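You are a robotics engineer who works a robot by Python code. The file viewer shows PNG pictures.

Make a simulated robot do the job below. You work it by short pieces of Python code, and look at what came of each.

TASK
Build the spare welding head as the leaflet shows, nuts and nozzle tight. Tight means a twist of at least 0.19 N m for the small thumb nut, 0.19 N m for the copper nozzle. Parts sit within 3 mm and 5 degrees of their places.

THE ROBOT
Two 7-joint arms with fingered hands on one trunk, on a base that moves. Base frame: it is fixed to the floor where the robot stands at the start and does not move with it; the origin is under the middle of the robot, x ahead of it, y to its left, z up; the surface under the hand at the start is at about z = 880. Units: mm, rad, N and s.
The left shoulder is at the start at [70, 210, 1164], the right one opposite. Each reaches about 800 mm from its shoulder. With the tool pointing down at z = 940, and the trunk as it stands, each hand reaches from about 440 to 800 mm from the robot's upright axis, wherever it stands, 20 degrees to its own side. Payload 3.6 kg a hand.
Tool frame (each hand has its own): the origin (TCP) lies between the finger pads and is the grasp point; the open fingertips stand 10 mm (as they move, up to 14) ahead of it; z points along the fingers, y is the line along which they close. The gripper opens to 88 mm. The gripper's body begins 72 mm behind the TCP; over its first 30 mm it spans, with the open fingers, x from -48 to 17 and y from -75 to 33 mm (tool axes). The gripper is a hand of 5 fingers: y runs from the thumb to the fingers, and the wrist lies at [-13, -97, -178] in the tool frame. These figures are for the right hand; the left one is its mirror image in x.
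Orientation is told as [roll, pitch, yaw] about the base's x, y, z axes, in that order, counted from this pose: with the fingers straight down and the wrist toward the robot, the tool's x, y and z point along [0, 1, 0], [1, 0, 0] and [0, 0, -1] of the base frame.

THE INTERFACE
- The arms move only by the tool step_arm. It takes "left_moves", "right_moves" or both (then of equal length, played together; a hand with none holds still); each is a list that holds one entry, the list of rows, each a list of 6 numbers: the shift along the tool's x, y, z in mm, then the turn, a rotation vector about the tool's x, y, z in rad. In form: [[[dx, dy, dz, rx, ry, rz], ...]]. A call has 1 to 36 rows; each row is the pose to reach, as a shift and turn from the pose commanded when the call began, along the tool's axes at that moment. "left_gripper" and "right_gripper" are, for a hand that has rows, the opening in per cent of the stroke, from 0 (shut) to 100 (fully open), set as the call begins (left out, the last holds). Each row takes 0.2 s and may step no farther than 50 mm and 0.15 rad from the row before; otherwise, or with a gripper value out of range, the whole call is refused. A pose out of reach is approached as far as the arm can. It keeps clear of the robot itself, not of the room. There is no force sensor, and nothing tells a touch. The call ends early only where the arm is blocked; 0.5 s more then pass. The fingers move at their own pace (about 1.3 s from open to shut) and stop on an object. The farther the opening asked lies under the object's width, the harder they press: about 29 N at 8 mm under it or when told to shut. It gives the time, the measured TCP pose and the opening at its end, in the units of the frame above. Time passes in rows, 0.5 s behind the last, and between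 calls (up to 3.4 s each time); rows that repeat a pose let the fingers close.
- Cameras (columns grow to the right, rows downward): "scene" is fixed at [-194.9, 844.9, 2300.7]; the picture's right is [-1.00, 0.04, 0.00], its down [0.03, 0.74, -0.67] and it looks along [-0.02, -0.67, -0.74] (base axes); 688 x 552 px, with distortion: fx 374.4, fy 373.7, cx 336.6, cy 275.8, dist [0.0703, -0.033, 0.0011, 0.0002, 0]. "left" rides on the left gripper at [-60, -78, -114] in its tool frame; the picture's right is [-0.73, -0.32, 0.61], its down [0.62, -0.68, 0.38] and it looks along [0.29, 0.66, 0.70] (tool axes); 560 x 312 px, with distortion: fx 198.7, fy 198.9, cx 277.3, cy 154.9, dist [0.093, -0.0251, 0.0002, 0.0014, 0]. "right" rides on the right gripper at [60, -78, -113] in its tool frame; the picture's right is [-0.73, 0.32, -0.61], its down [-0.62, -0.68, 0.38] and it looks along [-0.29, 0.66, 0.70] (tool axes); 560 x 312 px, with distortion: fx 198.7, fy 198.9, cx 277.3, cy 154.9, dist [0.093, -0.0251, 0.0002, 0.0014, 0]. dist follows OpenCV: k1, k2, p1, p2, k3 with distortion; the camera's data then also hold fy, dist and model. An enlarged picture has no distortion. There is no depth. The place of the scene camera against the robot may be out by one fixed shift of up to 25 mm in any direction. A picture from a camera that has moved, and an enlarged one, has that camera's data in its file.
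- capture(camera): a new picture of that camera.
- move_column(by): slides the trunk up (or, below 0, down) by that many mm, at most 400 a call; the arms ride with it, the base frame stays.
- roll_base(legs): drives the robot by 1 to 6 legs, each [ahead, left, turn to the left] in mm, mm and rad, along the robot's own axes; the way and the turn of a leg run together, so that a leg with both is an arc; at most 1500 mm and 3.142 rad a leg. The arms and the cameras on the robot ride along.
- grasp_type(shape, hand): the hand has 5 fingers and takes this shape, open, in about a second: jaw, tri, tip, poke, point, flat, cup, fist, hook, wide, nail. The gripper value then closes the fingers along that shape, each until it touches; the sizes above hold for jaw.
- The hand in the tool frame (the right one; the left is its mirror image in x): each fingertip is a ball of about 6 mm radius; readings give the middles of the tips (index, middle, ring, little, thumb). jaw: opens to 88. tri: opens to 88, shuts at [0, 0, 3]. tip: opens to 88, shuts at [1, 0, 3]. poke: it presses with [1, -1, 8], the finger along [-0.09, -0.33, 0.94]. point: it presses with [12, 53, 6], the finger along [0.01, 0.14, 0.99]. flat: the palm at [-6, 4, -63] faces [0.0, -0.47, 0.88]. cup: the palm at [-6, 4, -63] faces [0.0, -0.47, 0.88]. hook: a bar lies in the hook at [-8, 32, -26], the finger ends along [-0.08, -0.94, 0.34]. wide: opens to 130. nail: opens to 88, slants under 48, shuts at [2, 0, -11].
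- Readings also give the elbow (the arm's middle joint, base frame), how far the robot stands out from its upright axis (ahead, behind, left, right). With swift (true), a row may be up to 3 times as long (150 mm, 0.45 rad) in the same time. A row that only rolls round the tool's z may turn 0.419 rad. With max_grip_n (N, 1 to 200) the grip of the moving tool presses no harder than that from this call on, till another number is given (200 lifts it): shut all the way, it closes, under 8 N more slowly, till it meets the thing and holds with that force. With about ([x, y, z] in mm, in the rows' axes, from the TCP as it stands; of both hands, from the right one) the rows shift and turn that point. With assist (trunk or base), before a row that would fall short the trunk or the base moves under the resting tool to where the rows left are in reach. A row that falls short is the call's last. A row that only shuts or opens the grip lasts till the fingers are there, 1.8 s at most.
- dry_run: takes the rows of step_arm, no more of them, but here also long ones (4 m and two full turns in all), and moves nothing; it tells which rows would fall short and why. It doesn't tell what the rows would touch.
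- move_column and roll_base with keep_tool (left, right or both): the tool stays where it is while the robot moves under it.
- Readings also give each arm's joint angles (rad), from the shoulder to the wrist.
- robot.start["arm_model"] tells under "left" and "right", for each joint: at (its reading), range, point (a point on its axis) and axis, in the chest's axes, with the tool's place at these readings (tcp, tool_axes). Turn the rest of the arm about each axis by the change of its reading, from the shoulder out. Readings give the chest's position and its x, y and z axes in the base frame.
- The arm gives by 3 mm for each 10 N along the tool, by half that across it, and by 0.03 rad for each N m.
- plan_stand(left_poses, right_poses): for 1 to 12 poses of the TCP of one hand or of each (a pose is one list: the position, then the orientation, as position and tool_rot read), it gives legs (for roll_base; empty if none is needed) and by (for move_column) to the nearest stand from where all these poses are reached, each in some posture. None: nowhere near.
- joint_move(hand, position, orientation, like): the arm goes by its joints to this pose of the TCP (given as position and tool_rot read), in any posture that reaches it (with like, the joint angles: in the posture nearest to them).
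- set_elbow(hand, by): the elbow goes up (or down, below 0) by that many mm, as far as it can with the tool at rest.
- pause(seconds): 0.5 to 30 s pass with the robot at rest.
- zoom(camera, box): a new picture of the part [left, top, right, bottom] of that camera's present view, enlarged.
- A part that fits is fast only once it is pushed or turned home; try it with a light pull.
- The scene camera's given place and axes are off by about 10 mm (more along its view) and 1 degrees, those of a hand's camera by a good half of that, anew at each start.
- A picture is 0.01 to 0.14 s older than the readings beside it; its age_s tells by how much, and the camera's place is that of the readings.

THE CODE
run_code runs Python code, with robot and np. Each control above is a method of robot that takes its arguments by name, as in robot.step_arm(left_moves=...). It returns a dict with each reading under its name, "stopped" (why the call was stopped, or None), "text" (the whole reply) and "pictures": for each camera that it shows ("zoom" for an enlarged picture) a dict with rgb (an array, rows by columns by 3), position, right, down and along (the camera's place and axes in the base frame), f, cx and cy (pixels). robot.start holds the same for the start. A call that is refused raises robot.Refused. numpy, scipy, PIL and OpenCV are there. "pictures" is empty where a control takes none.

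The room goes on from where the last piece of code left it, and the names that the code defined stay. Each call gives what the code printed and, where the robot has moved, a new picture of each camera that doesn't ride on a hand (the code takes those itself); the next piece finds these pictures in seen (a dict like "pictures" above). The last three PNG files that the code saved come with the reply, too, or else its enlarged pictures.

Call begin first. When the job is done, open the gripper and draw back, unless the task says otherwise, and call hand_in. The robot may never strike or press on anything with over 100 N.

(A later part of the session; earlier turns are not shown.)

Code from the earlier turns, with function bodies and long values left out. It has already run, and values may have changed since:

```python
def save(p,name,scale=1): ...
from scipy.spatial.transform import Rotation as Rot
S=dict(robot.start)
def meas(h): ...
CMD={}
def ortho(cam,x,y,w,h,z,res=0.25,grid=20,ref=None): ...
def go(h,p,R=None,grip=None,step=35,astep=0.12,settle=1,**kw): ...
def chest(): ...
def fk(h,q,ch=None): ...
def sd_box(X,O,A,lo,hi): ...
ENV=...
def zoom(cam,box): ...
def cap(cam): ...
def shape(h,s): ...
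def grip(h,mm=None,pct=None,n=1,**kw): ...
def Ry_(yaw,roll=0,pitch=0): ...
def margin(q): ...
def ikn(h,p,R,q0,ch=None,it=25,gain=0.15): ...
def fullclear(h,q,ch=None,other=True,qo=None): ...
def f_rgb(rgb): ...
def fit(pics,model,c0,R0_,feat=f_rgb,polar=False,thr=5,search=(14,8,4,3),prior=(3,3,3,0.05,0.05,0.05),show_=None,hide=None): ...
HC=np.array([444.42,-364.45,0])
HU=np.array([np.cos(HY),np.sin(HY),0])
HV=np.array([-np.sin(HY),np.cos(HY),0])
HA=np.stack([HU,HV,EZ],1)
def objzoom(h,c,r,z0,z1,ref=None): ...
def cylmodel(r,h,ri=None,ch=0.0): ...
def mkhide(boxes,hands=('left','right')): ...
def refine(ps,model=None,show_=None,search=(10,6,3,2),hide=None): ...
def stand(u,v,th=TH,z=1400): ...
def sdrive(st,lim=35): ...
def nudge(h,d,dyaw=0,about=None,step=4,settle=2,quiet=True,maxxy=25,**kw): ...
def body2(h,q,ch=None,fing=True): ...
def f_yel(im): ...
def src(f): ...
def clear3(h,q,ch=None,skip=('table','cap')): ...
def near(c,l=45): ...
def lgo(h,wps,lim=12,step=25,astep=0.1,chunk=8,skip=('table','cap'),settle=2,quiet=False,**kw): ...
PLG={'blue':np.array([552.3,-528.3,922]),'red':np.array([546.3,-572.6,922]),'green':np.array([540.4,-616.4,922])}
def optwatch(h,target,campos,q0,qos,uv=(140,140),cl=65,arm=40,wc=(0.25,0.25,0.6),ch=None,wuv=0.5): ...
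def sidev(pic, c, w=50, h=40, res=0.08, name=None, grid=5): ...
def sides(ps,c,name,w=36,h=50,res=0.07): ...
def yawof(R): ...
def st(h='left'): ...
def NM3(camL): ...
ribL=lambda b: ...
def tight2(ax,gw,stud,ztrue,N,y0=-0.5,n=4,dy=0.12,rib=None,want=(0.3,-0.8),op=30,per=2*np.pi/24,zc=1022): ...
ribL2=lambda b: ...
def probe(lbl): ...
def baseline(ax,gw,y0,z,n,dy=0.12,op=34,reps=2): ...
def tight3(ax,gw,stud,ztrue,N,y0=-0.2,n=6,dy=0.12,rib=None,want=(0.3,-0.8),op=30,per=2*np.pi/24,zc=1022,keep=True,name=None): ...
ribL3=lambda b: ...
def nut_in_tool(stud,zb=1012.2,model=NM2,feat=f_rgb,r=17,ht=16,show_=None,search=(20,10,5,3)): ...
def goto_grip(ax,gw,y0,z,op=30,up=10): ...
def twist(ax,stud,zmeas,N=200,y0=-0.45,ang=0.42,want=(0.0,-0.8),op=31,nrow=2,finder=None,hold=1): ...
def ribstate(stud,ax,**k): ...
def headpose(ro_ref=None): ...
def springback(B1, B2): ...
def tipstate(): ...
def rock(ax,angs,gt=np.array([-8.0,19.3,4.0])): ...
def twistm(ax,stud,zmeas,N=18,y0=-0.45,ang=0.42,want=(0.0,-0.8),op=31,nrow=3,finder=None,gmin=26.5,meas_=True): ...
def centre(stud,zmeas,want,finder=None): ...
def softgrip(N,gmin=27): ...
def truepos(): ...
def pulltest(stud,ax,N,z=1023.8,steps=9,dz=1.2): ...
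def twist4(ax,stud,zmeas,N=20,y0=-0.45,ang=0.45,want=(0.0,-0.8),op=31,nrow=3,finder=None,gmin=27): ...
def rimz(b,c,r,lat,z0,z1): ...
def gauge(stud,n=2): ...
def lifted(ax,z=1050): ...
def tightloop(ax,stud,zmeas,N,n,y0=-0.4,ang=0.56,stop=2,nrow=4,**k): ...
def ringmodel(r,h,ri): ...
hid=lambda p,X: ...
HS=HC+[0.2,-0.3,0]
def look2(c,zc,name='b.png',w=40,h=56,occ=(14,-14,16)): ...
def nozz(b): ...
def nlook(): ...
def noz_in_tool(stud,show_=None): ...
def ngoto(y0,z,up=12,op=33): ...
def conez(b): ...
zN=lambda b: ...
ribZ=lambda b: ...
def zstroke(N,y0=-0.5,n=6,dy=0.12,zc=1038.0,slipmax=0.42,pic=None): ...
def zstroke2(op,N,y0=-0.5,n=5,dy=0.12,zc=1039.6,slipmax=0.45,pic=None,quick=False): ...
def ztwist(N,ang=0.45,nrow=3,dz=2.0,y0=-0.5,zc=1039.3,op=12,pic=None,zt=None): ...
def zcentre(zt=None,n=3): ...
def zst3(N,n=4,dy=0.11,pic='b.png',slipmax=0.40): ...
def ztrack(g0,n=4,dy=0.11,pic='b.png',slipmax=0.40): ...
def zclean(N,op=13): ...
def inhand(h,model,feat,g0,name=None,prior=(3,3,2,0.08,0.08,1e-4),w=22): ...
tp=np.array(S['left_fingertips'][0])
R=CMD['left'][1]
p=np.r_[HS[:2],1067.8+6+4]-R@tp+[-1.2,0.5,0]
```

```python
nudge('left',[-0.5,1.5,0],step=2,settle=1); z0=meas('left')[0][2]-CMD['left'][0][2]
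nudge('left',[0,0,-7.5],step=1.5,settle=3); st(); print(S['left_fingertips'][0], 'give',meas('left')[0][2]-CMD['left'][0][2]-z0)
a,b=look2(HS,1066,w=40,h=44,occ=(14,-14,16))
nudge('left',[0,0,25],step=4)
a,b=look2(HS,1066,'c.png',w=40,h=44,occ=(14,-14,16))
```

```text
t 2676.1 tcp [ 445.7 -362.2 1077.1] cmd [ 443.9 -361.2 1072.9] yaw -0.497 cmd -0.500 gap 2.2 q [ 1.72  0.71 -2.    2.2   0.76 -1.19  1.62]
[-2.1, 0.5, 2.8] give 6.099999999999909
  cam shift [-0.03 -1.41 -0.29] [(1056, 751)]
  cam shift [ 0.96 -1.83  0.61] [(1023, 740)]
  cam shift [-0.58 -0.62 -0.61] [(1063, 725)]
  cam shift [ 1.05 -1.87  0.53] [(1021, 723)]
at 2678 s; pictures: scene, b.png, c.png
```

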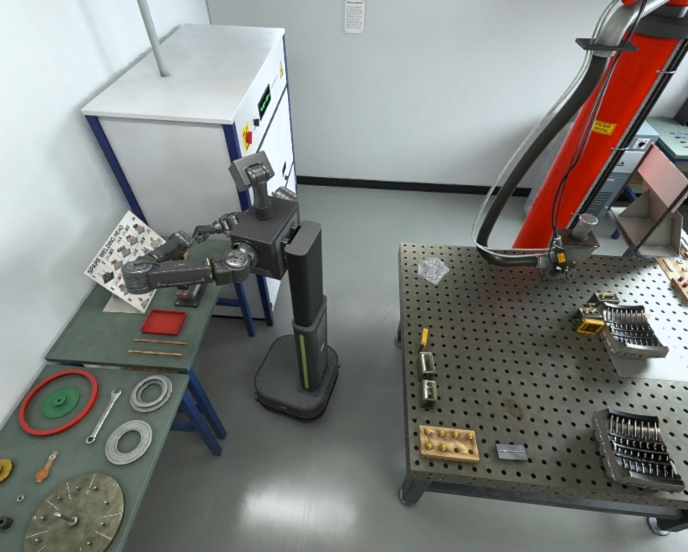

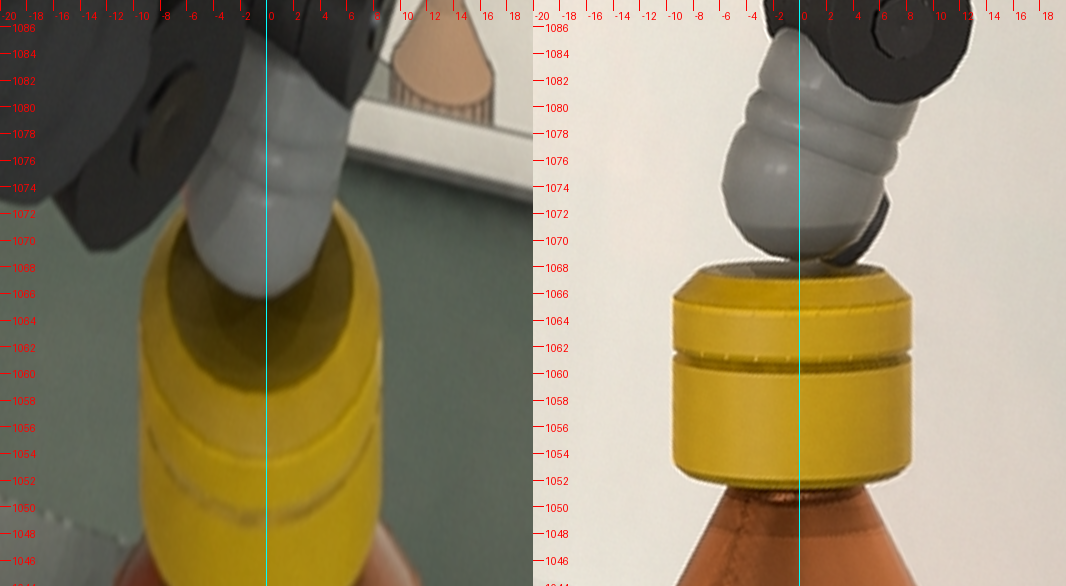

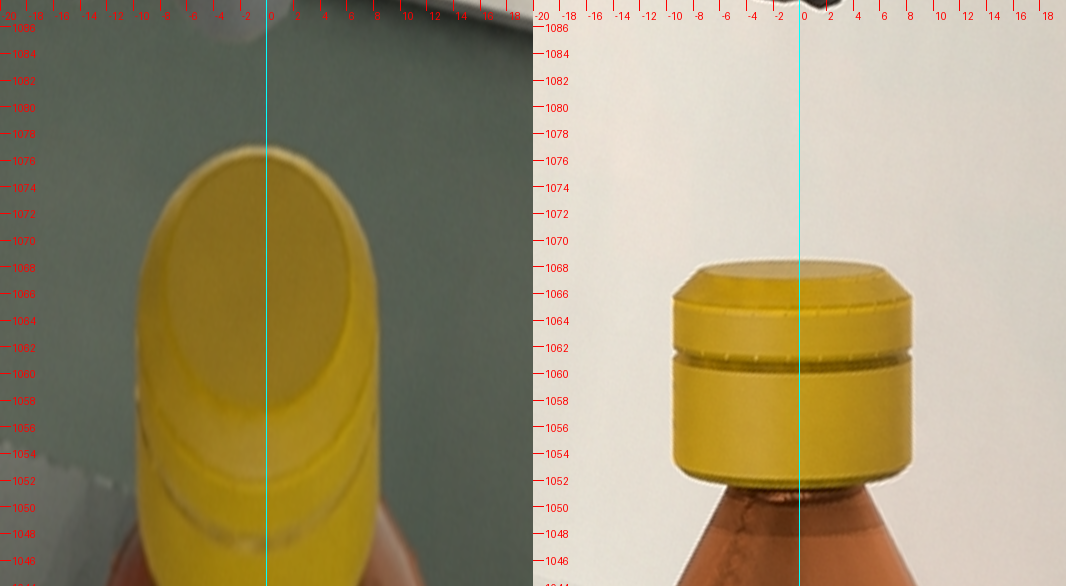

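```python
ENV.pop('cap',None); ENV['capon']=(np.r_[HS[:2],1052.],HA,np.array([-9,-9,0]),np.array([9,9,16]))
nudge('left',[0,0,20],step=8); shape('left','tri'); grip('left',30,n=4,max_grip_n=200)
R=Ry_(-0.5); go('left',np.r_[HS[:2]+[-1.6,0.9],1085.],R,step=10,settle=2,quiet=True); go('left',np.r_[HS[:2]+[-1.6,0.9],1064.],R,step=5,settle=3,quiet=True)
grip('left',pct=0,n=5,max_grip_n=2); st()
a0=objzoom('right',np.r_[HS[:2],1060],22,1040,1082)
nudge('left',[0,0,4],step=1,settle=3); st()
a1=objzoom('right',np.r_[HS[:2],1060],22,1040,1082); sides((a0,a1),np.r_[HS[:2],1062],'b.png',40,44,0.075)
```

```text
left tri None 80.5 [[-7.0, 43.7, 3.9], [8.0, 45.9, 4.1], [20.2, -5.5, -46.7], [30.8, -7.2, -51.1], [-0.2, -46.4, 2.2]]
left opening 29.0 [[-6.9, 20.3, 2.6], [7.2, 20.6, 3.0], [-0.2, -21.0, 2.7]]
left opening 12.4 [[-7.8, 10.2, 4.1], [7.5, 9.0, 2.3], [0.2, -16.8, 2.1]]
t 2686.9 tcp [ 445.6 -363.  1062.7] cmd [ 443.  -363.8 1064. ] yaw -0.497 cmd -0.500 gap 26.4 q [ 1.7   0.7  -2.01  2.19  0.74 -1.18  1.63]
t 2688.4 tcp [ 445.  -362.9 1067. ] cmd [ 443.  -363.8 1068. ] yaw -0.496 cmd -0.500 gap 24.4 q [ 1.7   0.7  -2.01  2.19  0.75 -1.19  1.63]
at 2688 s; pictures: scene, b.png
```

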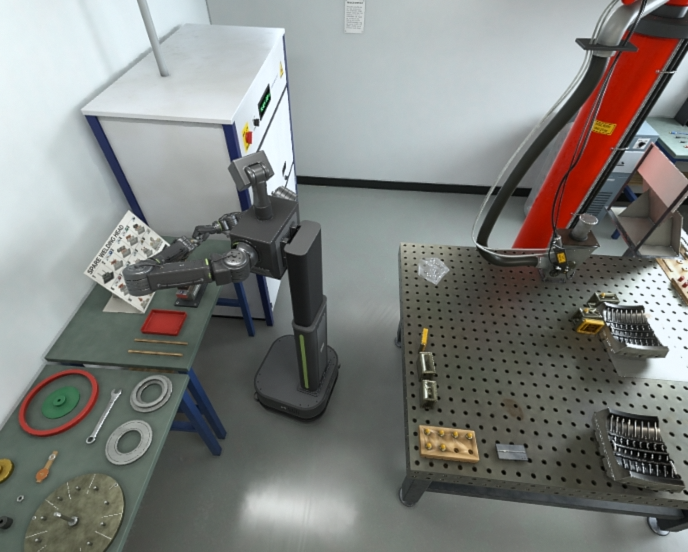

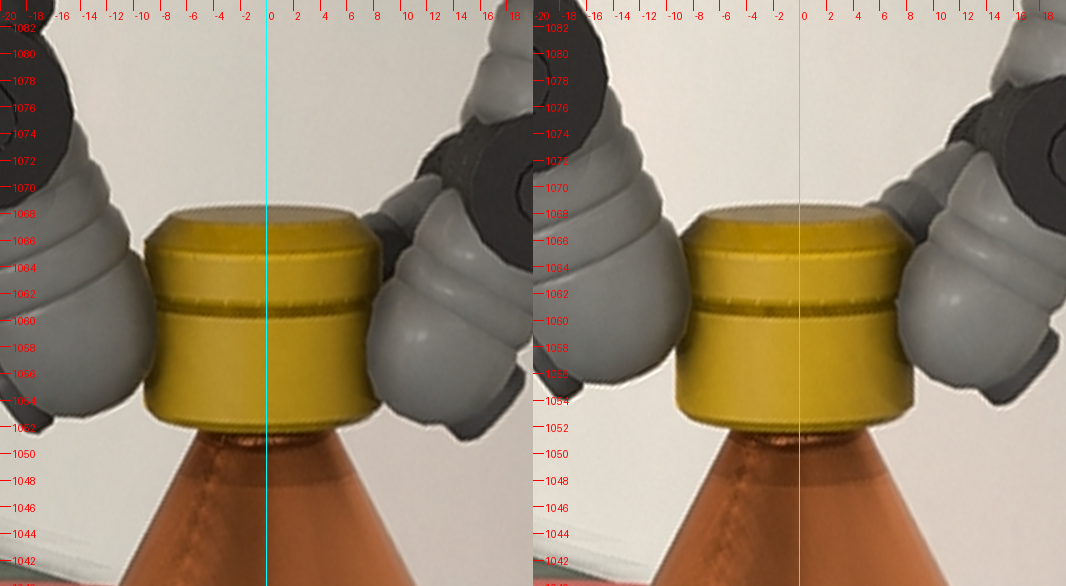

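```python
grip('left',32,n=3,max_grip_n=200); nudge('left',[0,0,50],step=8)
for k in ('head','blk1','blk2','lug','parts','nutL'): print(k,ENV[k][0].round(1),ENV[k][2],ENV[k][3])
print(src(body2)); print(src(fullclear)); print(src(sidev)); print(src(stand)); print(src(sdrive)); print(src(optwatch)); print(S['robot x, y, heading'],meas('right'))
ro=cap('right'); z=objzoom('right',PLG['red'],62,885,930,ro); save(z,'a.png',2)
```

```text
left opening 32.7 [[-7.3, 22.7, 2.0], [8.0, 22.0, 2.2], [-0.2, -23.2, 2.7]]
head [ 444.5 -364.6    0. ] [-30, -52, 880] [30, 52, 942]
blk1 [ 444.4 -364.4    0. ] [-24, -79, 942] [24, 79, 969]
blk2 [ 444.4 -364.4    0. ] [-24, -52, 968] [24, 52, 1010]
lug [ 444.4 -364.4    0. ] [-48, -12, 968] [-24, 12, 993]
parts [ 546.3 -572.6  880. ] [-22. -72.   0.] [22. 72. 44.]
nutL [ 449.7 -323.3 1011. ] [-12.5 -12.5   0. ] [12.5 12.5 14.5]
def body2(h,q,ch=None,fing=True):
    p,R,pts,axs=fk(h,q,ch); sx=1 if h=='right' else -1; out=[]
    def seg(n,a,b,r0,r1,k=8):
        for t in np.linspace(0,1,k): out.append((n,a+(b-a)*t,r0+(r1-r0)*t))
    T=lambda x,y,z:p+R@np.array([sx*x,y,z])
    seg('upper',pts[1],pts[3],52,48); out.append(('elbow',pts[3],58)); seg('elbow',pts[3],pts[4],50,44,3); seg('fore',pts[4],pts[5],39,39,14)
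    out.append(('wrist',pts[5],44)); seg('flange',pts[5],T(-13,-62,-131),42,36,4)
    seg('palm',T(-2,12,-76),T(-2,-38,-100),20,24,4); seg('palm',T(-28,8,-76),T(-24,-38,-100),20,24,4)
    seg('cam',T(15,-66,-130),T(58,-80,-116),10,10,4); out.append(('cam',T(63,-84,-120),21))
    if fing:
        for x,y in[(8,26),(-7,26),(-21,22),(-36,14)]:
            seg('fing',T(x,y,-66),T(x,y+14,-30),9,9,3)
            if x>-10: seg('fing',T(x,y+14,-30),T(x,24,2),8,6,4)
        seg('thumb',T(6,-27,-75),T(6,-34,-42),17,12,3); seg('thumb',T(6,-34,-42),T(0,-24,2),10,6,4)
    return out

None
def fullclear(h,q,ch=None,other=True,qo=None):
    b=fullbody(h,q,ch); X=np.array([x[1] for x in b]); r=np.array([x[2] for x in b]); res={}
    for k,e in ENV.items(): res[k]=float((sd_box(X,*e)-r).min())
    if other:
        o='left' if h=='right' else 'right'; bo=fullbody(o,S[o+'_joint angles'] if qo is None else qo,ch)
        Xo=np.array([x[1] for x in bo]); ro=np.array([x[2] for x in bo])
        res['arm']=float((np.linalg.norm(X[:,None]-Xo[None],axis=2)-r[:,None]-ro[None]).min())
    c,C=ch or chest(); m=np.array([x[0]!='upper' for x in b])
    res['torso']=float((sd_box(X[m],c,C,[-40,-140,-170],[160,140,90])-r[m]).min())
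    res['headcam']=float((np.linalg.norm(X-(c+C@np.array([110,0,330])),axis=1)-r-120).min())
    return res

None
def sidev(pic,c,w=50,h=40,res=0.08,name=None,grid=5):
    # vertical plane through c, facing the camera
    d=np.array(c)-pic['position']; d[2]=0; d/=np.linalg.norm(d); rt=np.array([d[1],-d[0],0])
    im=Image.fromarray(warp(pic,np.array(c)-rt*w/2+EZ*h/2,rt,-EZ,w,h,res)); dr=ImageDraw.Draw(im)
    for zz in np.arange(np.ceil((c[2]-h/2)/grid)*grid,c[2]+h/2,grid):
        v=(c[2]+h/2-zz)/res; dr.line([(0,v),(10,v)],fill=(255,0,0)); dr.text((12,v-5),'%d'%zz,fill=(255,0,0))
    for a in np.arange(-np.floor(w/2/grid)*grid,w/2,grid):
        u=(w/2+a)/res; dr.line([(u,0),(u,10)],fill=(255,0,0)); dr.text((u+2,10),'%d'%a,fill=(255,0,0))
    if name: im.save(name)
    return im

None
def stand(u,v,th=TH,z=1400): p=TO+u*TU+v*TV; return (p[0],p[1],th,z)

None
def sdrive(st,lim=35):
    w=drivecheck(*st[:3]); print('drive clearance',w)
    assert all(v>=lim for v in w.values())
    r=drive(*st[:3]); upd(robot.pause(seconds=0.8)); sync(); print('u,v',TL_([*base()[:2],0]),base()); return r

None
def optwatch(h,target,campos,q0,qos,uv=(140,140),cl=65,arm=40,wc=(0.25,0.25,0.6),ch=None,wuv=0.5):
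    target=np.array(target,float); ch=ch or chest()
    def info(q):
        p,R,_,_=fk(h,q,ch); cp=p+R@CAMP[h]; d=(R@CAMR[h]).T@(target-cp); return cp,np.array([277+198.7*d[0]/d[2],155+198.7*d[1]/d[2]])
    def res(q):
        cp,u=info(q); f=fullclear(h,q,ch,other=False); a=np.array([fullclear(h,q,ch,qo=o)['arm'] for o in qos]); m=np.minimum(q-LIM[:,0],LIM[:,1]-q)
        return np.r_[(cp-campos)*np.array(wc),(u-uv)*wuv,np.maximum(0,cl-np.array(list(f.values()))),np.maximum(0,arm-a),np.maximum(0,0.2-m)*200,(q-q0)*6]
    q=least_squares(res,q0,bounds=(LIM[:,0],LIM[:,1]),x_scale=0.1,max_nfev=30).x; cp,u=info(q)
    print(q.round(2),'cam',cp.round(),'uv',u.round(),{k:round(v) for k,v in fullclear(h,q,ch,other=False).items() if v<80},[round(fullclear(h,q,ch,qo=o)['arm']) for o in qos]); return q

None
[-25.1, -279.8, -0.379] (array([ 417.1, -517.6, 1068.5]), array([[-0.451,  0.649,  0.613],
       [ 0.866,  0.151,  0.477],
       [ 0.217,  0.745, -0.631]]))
at 2692 s; pictures: scene, a.png
```

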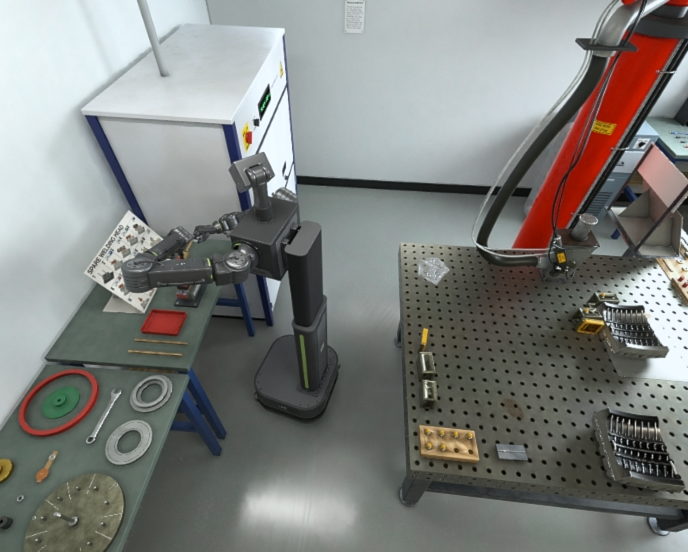

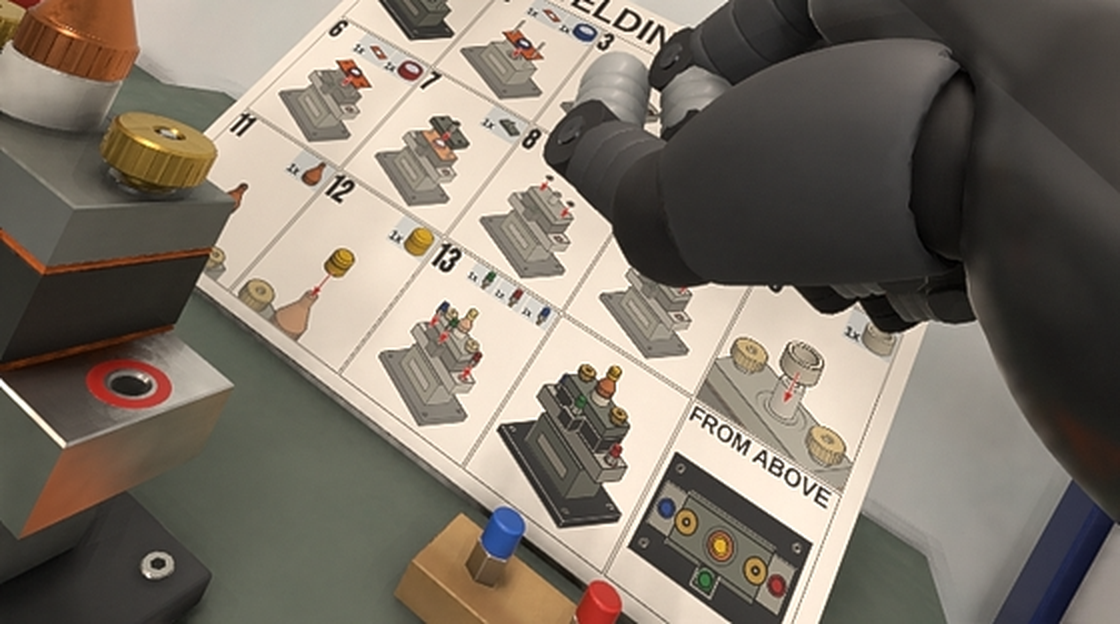

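```python
ro=cap('right')
zb=objzoom('right',PLG['blue'],18,885,928,ro); zr=objzoom('right',PLG['red'],18,885,928,ro)
sides((zb,),np.r_[PLG['blue'][:2],908],'a.png',40,50,0.075)
PORT={'blue':np.r_[HC[:2]+67*HV[:2],966.5],'red':np.r_[HC[:2]-67*HV[:2],966.5],'green':np.r_[HC[:2]-36*HU[:2],992.2]}
print(PORT); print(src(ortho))
z=zoom('right',[255,168,305,200]); save(z,'b.png',2)
z=zoom('right',[255,190,315,260]); save(z,'c.png',2)
```

```text
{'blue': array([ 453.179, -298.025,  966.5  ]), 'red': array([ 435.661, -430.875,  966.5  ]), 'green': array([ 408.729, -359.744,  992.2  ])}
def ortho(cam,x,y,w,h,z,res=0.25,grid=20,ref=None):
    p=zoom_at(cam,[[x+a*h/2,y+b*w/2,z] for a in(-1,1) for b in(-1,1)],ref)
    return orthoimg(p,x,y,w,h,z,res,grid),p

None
at 2692 s; pictures: a.png, b.png, c.png
```

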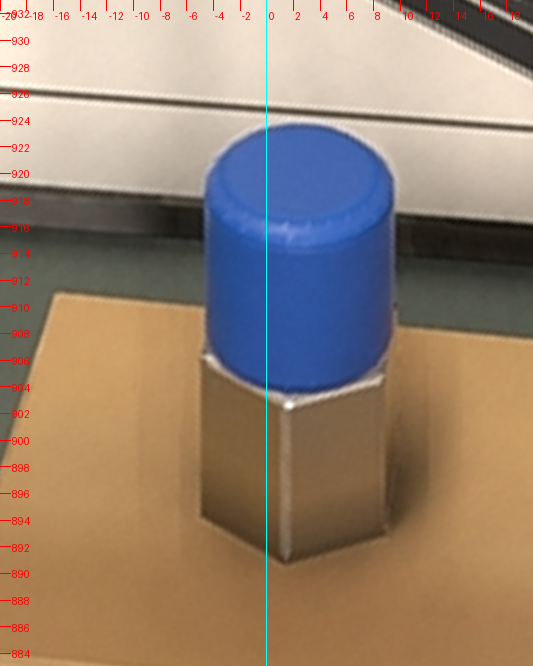

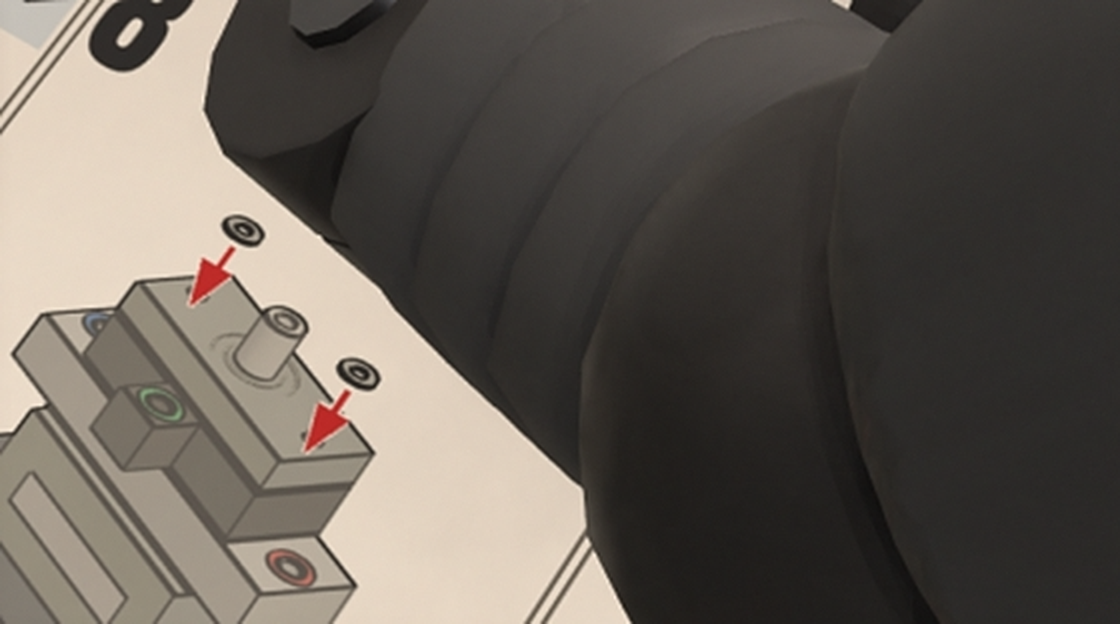

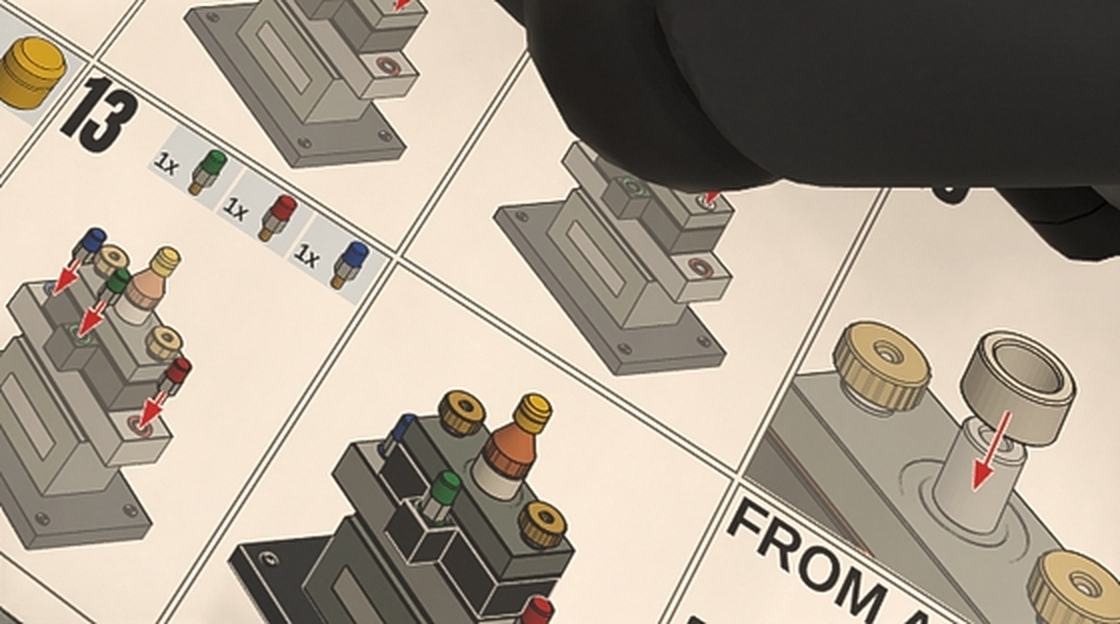

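```python
def Rlean(h,yaw,t): return Ry_(yaw)@Rot.from_rotvec([0,-t if h=='left' else t,0]).as_matrix()
def armclear(h,q,ch,skip=()):
    b=[x for x in body2(h,q,ch) if x[0] not in('fing','thumb')]; X=np.array([x[1] for x in b]); r=np.array([x[2] for x in b]); res={}
    for k,e in ENV.items():
        if k in skip or k.startswith('gus'): continue
        d=sd_box(X,*e)-r; i=d.argmin(); res[k]=(round(float(d[i])),b[i][0])
    return res
def track(h,q,ch,p,R,n=10):
    p0,R0_,_,_=fk(h,q,ch); rv=Rot.from_matrix(R0_.T@R).as_rotvec()
    for t in np.linspace(0,1,n+1)[1:]: q,ep,er=ikn(h,p0+(p-p0)*t,R0_@Rot.from_rotvec(rv*t).as_matrix(),q,ch,it=3)
    return ikn(h,p,R,q,ch,it=10)
qL=np.array(S['left_joint angles']); qR=np.array(S['right_joint angles']); ch0=chest(); print(ch0[0])
for dz in (0,-60):
    ch=(ch0[0]+[0,0,dz],ch0[1])
    for yw in (0.1,-0.3,-0.7,-1.1,-1.5):
        q,ep,er=track('left',qL,ch,np.r_[PLG['blue'][:2],917],Rlean('left',yw,0.15))
        f=fullclear('left',q,ch); print(dz,yw,q.round(2),'err %.1f %.3f'%(ep,er),'m %.2f'%margin(q),near(armclear('left',q,ch),50),round(f['arm']),round(f['torso']))
for dz in (0,-60):
    ch=(ch0[0]+[0,0,dz],ch0[1])
    for yw in (0.1,-0.1,-0.3):
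        q,ep,er=track('left',qL,ch,PORT['blue']+[0,0,24],Rlean('left',yw,0.15))
        f=fullclear('left',q,ch); print(dz,yw,q.round(2),'err %.1f %.3f'%(ep,er),'m %.2f'%margin(q),near(armclear('left',q,ch),50),round(f['arm']),round(f['torso']))
```

```text
[ -23.3 -279.5 1320.7]
0 0.1 [ 1.31 -0.05 -2.01  0.9   0.85 -1.01  1.93] err 0.0 0.000 m 0.35 {'parts': (45, 'palm'), 'noztip': (48, 'fore'), 'capon': (42, 'fore')} -44 147
0 -0.3 [ 1.31  0.08 -1.98  1.01  0.82 -0.76  1.59] err 0.0 0.000 m 0.48 {'parts': (45, 'palm'), 'studR': (45, 'wrist'), 'blk2': (42, 'flange'), 'nutR': (36, 'flange'), 'noz': (48, 'fore'), 'noztip': (30, 'fore'), 'capon': (24, 'fore')} -6 159
0 -0.7 [ 1.33  0.13 -2.02  0.97  1.14 -0.47  0.99] err 0.0 0.000 m 0.53 {'leaf': (48, 'palm'), 'parts': (44, 'palm'), 'studR': (49, 'wrist'), 'blk2': (46, 'flange'), 'nutR': (42, 'wrist'), 'noz': (46, 'fore'), 'noztip': (31, 'fore'), 'capon': (25, 'fore')} 20 166
0 -1.1 [ 1.25  0.11 -1.84  0.75  1.86 -0.5  -0.21] err 0.1 0.000 m 0.51 {'leaf': (41, 'palm'), 'parts': (46, 'palm'), 'blk2': (45, 'cam'), 'nutR': (41, 'cam'), 'noztip': (44, 'fore'), 'capon': (39, 'fore')} 38 157
0 -1.5 [ 1.16 -0.18 -1.45  0.06  2.07 -0.96 -1.17] err 14.9 0.008 m 0.03 {'leaf': (49, 'palm'), 'parts': (43, 'palm'), 'studR': (40, 'cam'), 'blk2': (29, 'cam'), 'nutR': (28, 'cam'), 'noz': (49, 'cam'), 'noztip': (40, 'fore'), 'capon': (34, 'fore')} 63 127
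-60 0.1 [ 1.47  0.   -2.04  1.09  0.96 -1.08  1.95] err 0.0 0.000 m 0.33 {'parts': (45, 'palm'), 'noztip': (44, 'fore'), 'capon': (38, 'fore')} -24 162
-60 -0.3 [ 1.46  0.14 -1.98  1.18  0.9  -0.84  1.6 ] err 0.0 0.000 m 0.54 {'parts': (45, 'palm'), 'studR': (45, 'wrist'), 'blk2': (42, 'flange'), 'nutR': (36, 'flange'), 'noz': (46, 'fore'), 'noztip': (26, 'fore'), 'capon': (20, 'fore')} -23 175
-60 -0.7 [ 1.45  0.2  -1.98  1.14  1.15 -0.57  1.02] err 0.1 0.000 m 0.59 {'leaf': (48, 'palm'), 'parts': (44, 'palm'), 'studR': (49, 'wrist'), 'blk2': (45, 'flange'), 'stub': (49, 'fore'), 'nutR': (42, 'wrist'), 'noz': (44, 'fore'), 'noztip': (29, 'fore'), 'capon': (23, 'fore')} -22 181
-60 -1.1 [ 1.39  0.2  -1.87  0.96  1.77 -0.54  0.  ] err 0.0 0.000 m 0.60 {'leaf': (40, 'palm'), 'parts': (46, 'palm'), 'blk2': (45, 'cam'), 'nutR': (41, 'cam'), 'noztip': (45, 'fore'), 'capon': (40, 'fore')} 8 178
-60 -1.5 [ 1.29  0.05 -1.64  0.55  2.09 -0.89 -0.84] err 0.0 0.000 m 0.45 {'leaf': (38, 'palm'), 'parts': (46, 'palm'), 'blk2': (40, 'cam'), 'nutR': (41, 'cam'), 'noztip': (48, 'fore'), 'capon': (43, 'fore')} 45 156
0 0.1 [ 1.68  0.68 -2.29  2.19  0.57 -1.29  2.39] err 0.0 0.000 m 0.13 {'studL': (35, 'palm'), 'blk2': (43, 'palm'), 'nutL': (29, 'palm'), 'capon': (49, 'palm')} 136 139
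0 -0.1 [ 1.59  0.82 -2.18  2.21  0.48 -1.19  2.12] err 0.0 0.000 m 0.22 {'studL': (34, 'palm'), 'blk2': (42, 'palm'), 'nutL': (28, 'palm')} 154 141
0 -0.3 [ 1.54  0.91 -2.12  2.2   0.45 -1.04  1.87] err 0.0 0.000 m 0.31 {'studL': (33, 'palm'), 'blk2': (41, 'palm'), 'nutL': (27, 'palm')} 173 149
-60 0.1 [ 1.91  0.69 -2.32  2.29  0.75 -1.27  2.36] err 0.0 0.000 m 0.14 {'studL': (35, 'palm'), 'blk2': (43, 'palm'), 'nutL': (29, 'palm'), 'capon': (49, 'palm')} 150 137
-60 -0.1 [ 1.8   0.84 -2.21  2.3   0.65 -1.21  2.08] err 0.0 0.000 m 0.21 {'studL': (34, 'palm'), 'blk2': (42, 'palm'), 'nutL': (28, 'palm')} 167 141
-60 -0.3 [ 1.74  0.94 -2.13  2.29  0.63 -1.07  1.81] err 0.0 0.000 m 0.22 {'studL': (33, 'palm'), 'blk2': (41, 'palm'), 'nutL': (27, 'palm')} 180 149
at 2692 s; pictures: none, as the robot has not moved
```

```python
p,R=CMD['right']; qR=np.array(S['right_joint angles'])
for d in ([-45,0,0],[-40,-20,0],[-45,0,-30],[-30,-30,-30]):
    q,ep,er=track('right',qR,chest(),p+np.array(d),R); f=fullclear('right',q); print(d,q.round(2),near(clear3('right',q,chest(),()),90),round(f['torso']),round(f['arm']))
qa=np.array(S['left_joint angles']); RB=Rlean('left',-1.1,0.15)
for pz in ([500,-440,1120],[552,-528,1060],[552,-528,1000],[552,-528,960],[552,-528,917]):
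    qa,ep,er=track('left',qa,chest(),np.array(pz,float),RB); print(pz,qa.round(2),near(clear3('left',qa,chest()),50),round(fullclear('left',qa)['arm']))
```

```text
[-45, 0, 0] [ 0.27  0.96 -0.79  2.09 -0.22 -0.    1.27] {'cab': (81.8, 'fore')} 144 124
[-40, -20, 0] [ 0.29  0.98 -0.78  2.05 -0.19  0.05  1.28] {'cab': (66.5, 'fore')} 156 139
[-45, 0, -30] [ 0.2   0.89 -0.76  2.01 -0.25  0.06  1.23] {'cab': (87.0, 'fore')} 156 130
[-30, -30, -30] [ 0.27  0.92 -0.77  1.92 -0.21  0.14  1.25] {'cab': (59.5, 'fore')} 180 149
[500, -440, 1120] [ 1.77  0.61 -1.93  1.7   1.58 -0.66  0.44] {} 55
[552, -528, 1060] [ 1.55  0.27 -1.84  1.12  1.74 -0.66  0.13] {} 51
[552, -528, 1000] [ 1.43  0.23 -1.84  1.02  1.73 -0.58  0.06] {} 13
[552, -528, 960] [ 1.33  0.18 -1.82  0.92  1.74 -0.55 -0.03] {'leaf': (39.8, 'fing'), 'parts': (27.0, 'fing')} 11
[552, -528, 917] [ 1.22  0.12 -1.77  0.75  1.78 -0.53 -0.19] {'leaf': (18.2, 'fing'), 'parts': (-13.8, 'fing'), 'blk2': (44.8, 'cam'), 'nutR': (40.4, 'cam'), 'noztip': (42.3, 'fore'), 'capon': (37.3, 'fore'), 'gR': (44.0, 'fing')} 38
at 2692 s; pictures: none, as the robot has not moved
```

```python
p,R=CMD['right']; lgo('right',[(p+np.array([-50,0,-20.]),R)],lim=40,step=12)
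grip('left',28,n=2,max_grip_n=200)
lgo('left',[(np.array([470,-400,1125.]),Rlean('left',-0.8,0.08)),(np.array([510,-450,1120.]),RB),(np.array([552,-528,1060.]),RB),(np.array([552,-528,975.]),RB)],lim=22)
print(near(clear3('left',np.array(S['left_joint angles'])),60))
c=cap('left'); save(c,'a.png',2); c=cap('right'); save(c,'b.png',2)
```

```text
right t 2693.7 W [  56.   236.9 1049.1] err [-0.5  0.   1. ] gap -20.8 q [ 0.19  0.93 -0.75  2.07 -0.23  0.03  1.23] {}
left opening 25.7 [[-5.8, 19.5, 3.6], [7.1, 20.3, 4.4], [0.4, -19.9, 3.3]]
left t 2700.0 W [242.6 253.1 974.3] err [ 2.5  1.4 -0.7] gap 41.1 q [ 1.35  0.22 -1.81  0.97  1.7  -0.56  0.01] {'parts': 42.0, 'capon': 44.2}
{'leaf': (46.2, 'fing'), 'parts': (42.7, 'fing')}
at 2700 s; pictures: scene, a.png, b.png
```

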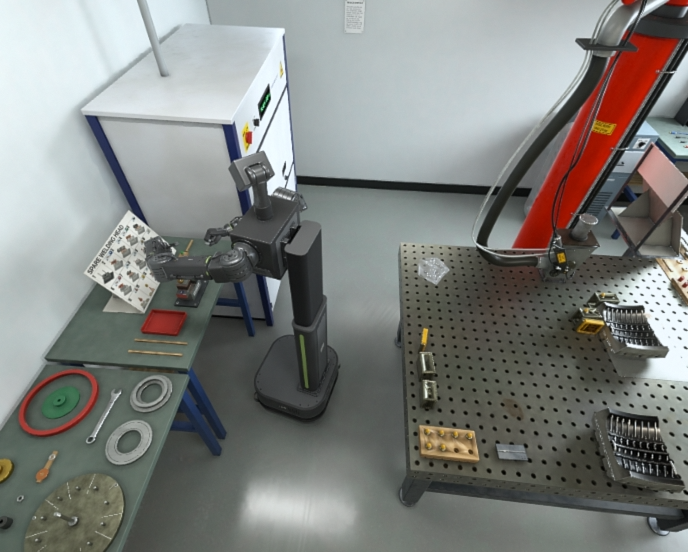

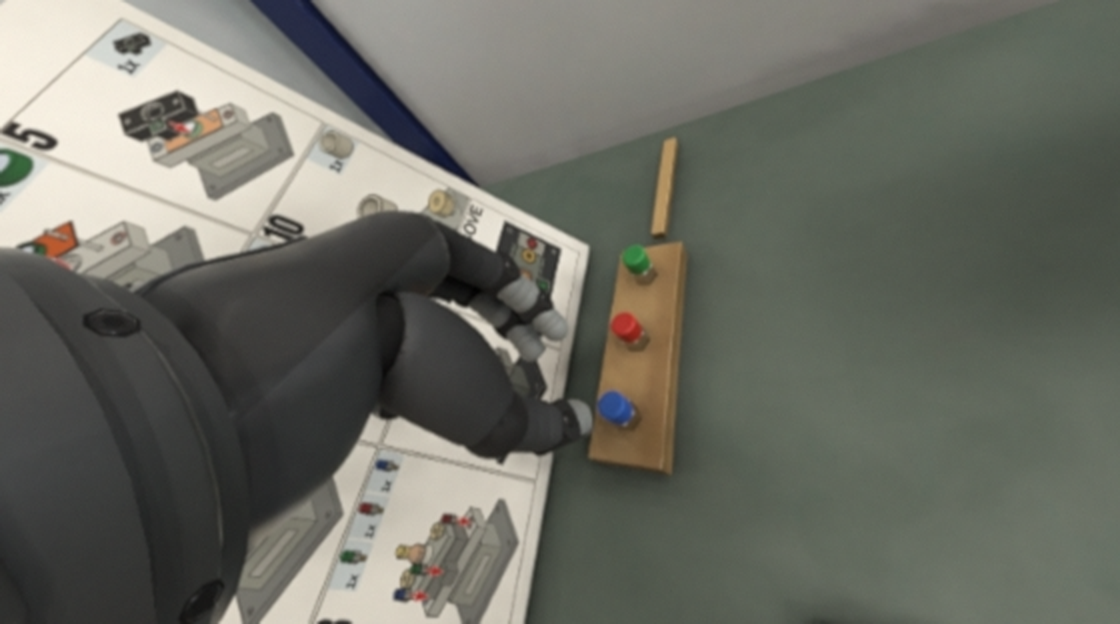

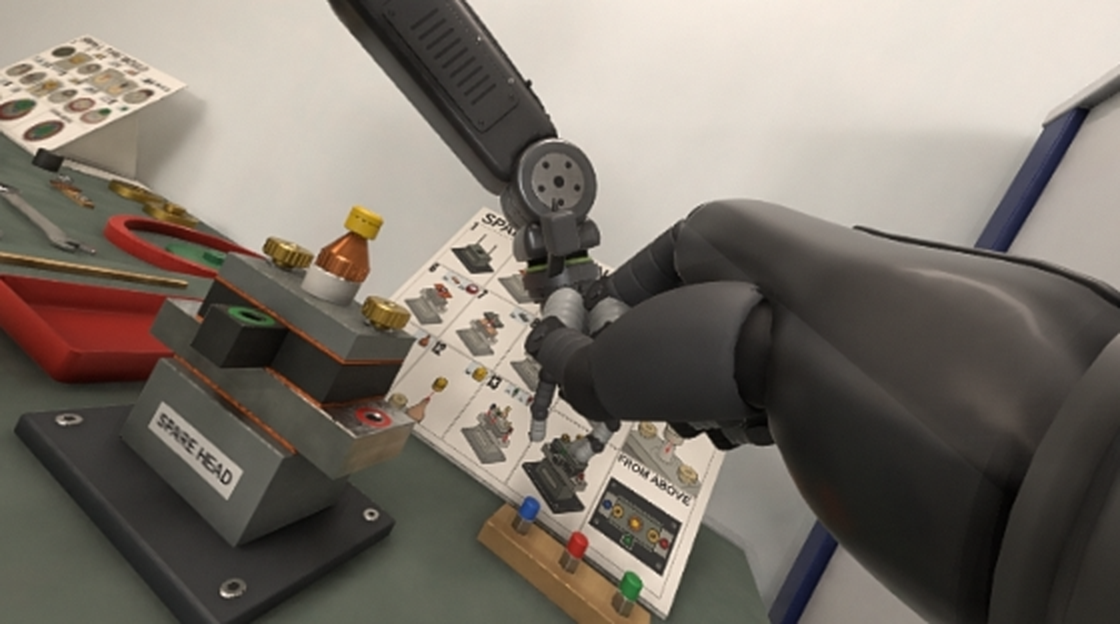

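```python
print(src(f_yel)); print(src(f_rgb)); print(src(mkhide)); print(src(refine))
def f_chr(a): a=a.astype(float)+12; return a/a.sum(2,keepdims=True)*420
PM=cylmodel(7.0,13.0,ch=0.6)
rl,rr=cap('left'),cap('right'); PB={}
for k in ('green','red','blue'):
    zl=objzoom('left',PLG[k],16,892,926,rl); zr=objzoom('right',PLG[k],16,892,926,rr)
    c1,_,i1=fit([zl],PM,np.r_[PLG[k][:2],907.5],np.eye(3),f_chr,False,6,search=(40,20,8,4,3),prior=(6,6,0.01,1e-4,1e-4,1e-4))
    c2,_,i2=fit([zr],PM,np.r_[PLG[k][:2],907.5],np.eye(3),f_chr,False,6,search=(30,16,8,4,3),prior=(6,6,0.01,1e-4,1e-4,1e-4))
    c,_,i3=fit([zl,zr],PM,c1,np.eye(3),f_chr,False,6,search=(20,12,8,4,3),prior=(6,6,6,1e-4,1e-4,1e-4),show_='a.png')
    print(k,c1.round(1),i1,c2.round(1),i2,c.round(1),i3); PB[k]=c
```

```text
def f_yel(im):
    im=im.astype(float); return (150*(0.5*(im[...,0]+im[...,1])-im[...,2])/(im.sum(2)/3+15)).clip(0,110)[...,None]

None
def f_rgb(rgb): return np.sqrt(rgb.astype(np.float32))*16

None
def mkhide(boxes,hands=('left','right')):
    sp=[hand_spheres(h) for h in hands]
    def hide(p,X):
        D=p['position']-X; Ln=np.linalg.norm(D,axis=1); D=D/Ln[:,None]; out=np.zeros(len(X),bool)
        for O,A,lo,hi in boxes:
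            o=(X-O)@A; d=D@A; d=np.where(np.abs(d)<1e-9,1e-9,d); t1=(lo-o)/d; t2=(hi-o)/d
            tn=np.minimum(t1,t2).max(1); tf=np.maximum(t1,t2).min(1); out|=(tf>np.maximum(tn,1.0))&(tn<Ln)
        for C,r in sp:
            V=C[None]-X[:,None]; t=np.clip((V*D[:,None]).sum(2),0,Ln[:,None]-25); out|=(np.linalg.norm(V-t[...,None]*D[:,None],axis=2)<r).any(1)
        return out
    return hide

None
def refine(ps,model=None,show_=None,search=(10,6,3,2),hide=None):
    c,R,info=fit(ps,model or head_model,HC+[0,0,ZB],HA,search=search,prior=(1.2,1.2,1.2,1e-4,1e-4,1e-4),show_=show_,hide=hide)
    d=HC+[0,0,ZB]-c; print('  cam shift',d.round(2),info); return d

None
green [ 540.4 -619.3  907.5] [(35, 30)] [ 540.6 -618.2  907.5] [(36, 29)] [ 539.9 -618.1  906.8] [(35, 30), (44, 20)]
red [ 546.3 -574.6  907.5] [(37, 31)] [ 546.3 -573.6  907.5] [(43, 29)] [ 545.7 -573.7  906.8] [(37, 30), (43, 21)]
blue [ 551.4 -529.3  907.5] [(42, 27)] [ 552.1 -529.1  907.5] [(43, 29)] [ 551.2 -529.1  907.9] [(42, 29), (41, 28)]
at 2700 s; pictures: a.png
```

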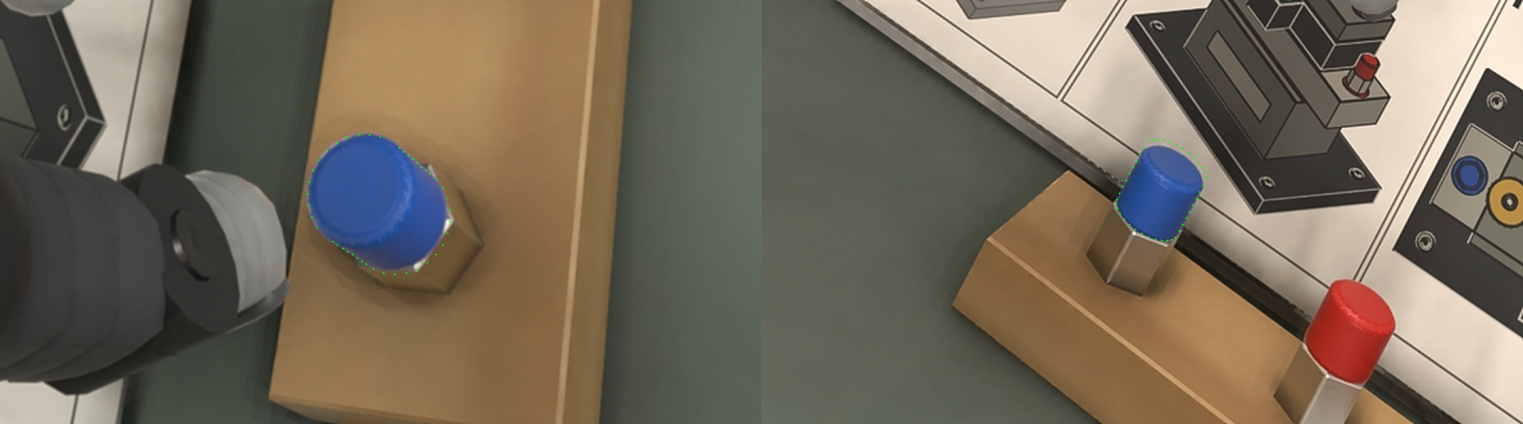

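```python
PM=cylmodel(6.9,12.0,ch=1.0)
for k in PB: PB[k][2]=908.
def plugview(c,name='b.png',w=56,h=60,zc=None):
    c0=np.r_[c[:2],zc or c[2]]; a=objzoom('left',c0,w/2-4,c0[2]-h/2+4,c0[2]+h/2-4); b=objzoom('right',c0,w/2-4,c0[2]-h/2+4,c0[2]+h/2-4); sides((a,b),c0,name,w,h,0.075); return a,b
def tipsW(h): p,R=meas(h); return (p+np.array(S[h+'_fingertips'])@R.T)[[0,1,4]]
GP=np.array([0,1.0,3.3])
tgt=np.r_[PB['blue'][:2],913.8]-RB@GP
e=meas('left')[0]-CMD['left'][0]
lgo('left',[(tgt+[0,0,30]-e,RB),(tgt+[0,0,14]-e,RB)],lim=15,step=10,skip=('table','cap','parts'),settle=3)
print(tgt,meas('left')[0],tipsW('left').round(1))
a,b=plugview(PB['blue'],zc=915)
c1,_,i1=fit([a],PM,PB['blue'],np.eye(3),f_chr,False,6,search=(30,16,8,4,3),prior=(6,6,0.01,1e-4,1e-4,1e-4),hide=mkhide([],('left',))); print(c1,i1)
```

```text
left t 2702.1 W [238.1 249.4 930.6] err [ 0.9 -0.2 -1.2] gap 41.1 q [ 1.25  0.16 -1.77  0.84  1.71 -0.53 -0.09] {'leaf': 28.3}
[ 551.23  -527.981  917.063] [ 549.6 -529.6  930.6] [[ 552.9 -549.8  928. ]
 [ 564.5 -544.8  925.3]
 [ 539.7 -510.9  927.9]]
[ 554.355 -531.677  908.   ] [(26, 25)]
at 2702 s; pictures: scene, b.png
```

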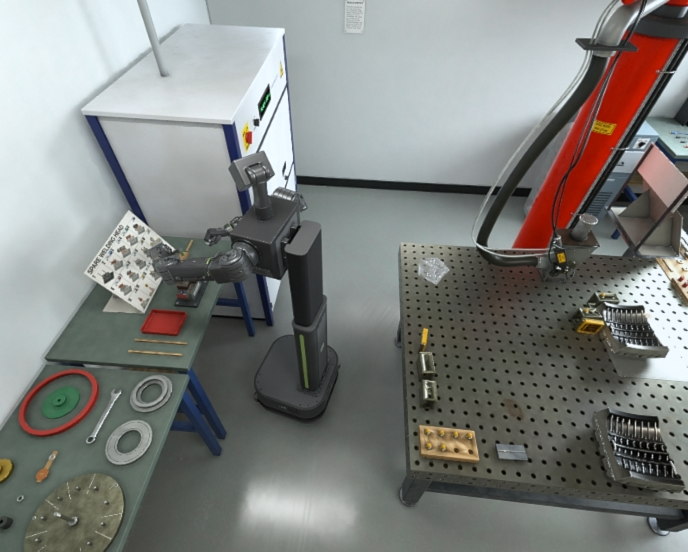

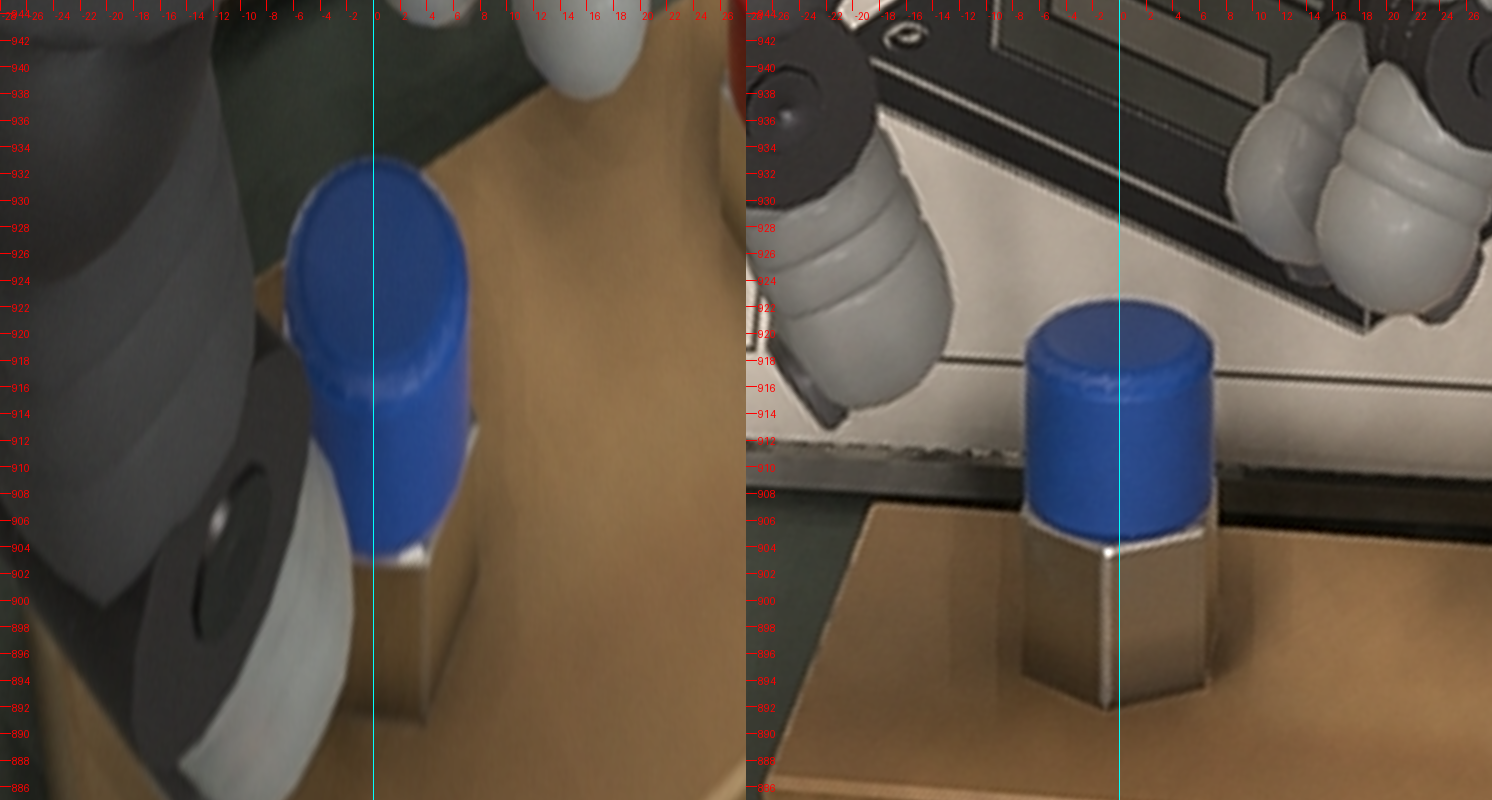

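```python
for d in ([1.5,1.3,-2],[0,0,-2],[0,0,-2]):
    nudge('left',d,step=2,settle=3)
    a,b=plugview(PB['blue'],zc=915)
    c1,_,i1=fit([a],PM,PB['blue'],np.eye(3),f_chr,False,6,search=(30,16,8,4,3),prior=(6,6,0.01,1e-4,1e-4,1e-4),hide=mkhide([],('left',)))
    c2,_,i2=fit([a,b],PM,PB['blue'],np.eye(3),f_chr,False,6,search=(30,16,8,4,3),prior=(6,6,6,1e-4,1e-4,1e-4),hide=mkhide([],('left',)))
    print(meas('left')[0],CMD['left'][0].round(1),c1.round(1),i1,c2.round(1),i2,Rot.from_matrix(RB.T@meas('left')[1]).as_rotvec().round(3))
```

```text
[ 551.9 -527.3  928.9] [ 550.2 -528.1  929.8] [ 552.2 -529.4  908. ] [(35, 28)] [ 552.2 -529.2  907.7] [(35, 22), (40, 38)] [-0.004  0.    -0.   ]
[ 553.2 -528.9  926.3] [ 550.2 -528.1  927.8] [ 551.9 -529.8  908. ] [(35, 31)] [ 551.5 -529.1  908. ] [(34, 11), (40, 39)] [-0.004  0.    -0.   ]
[ 551.7 -528.3  924.7] [ 550.2 -528.1  925.8] [ 551.4 -529.6  908. ] [(39, 33)] [ 551.  -529.2  908.3] [(39, 22), (40, 34)] [-0.004  0.    -0.   ]
at 2706 s; pictures: scene, b.png
```

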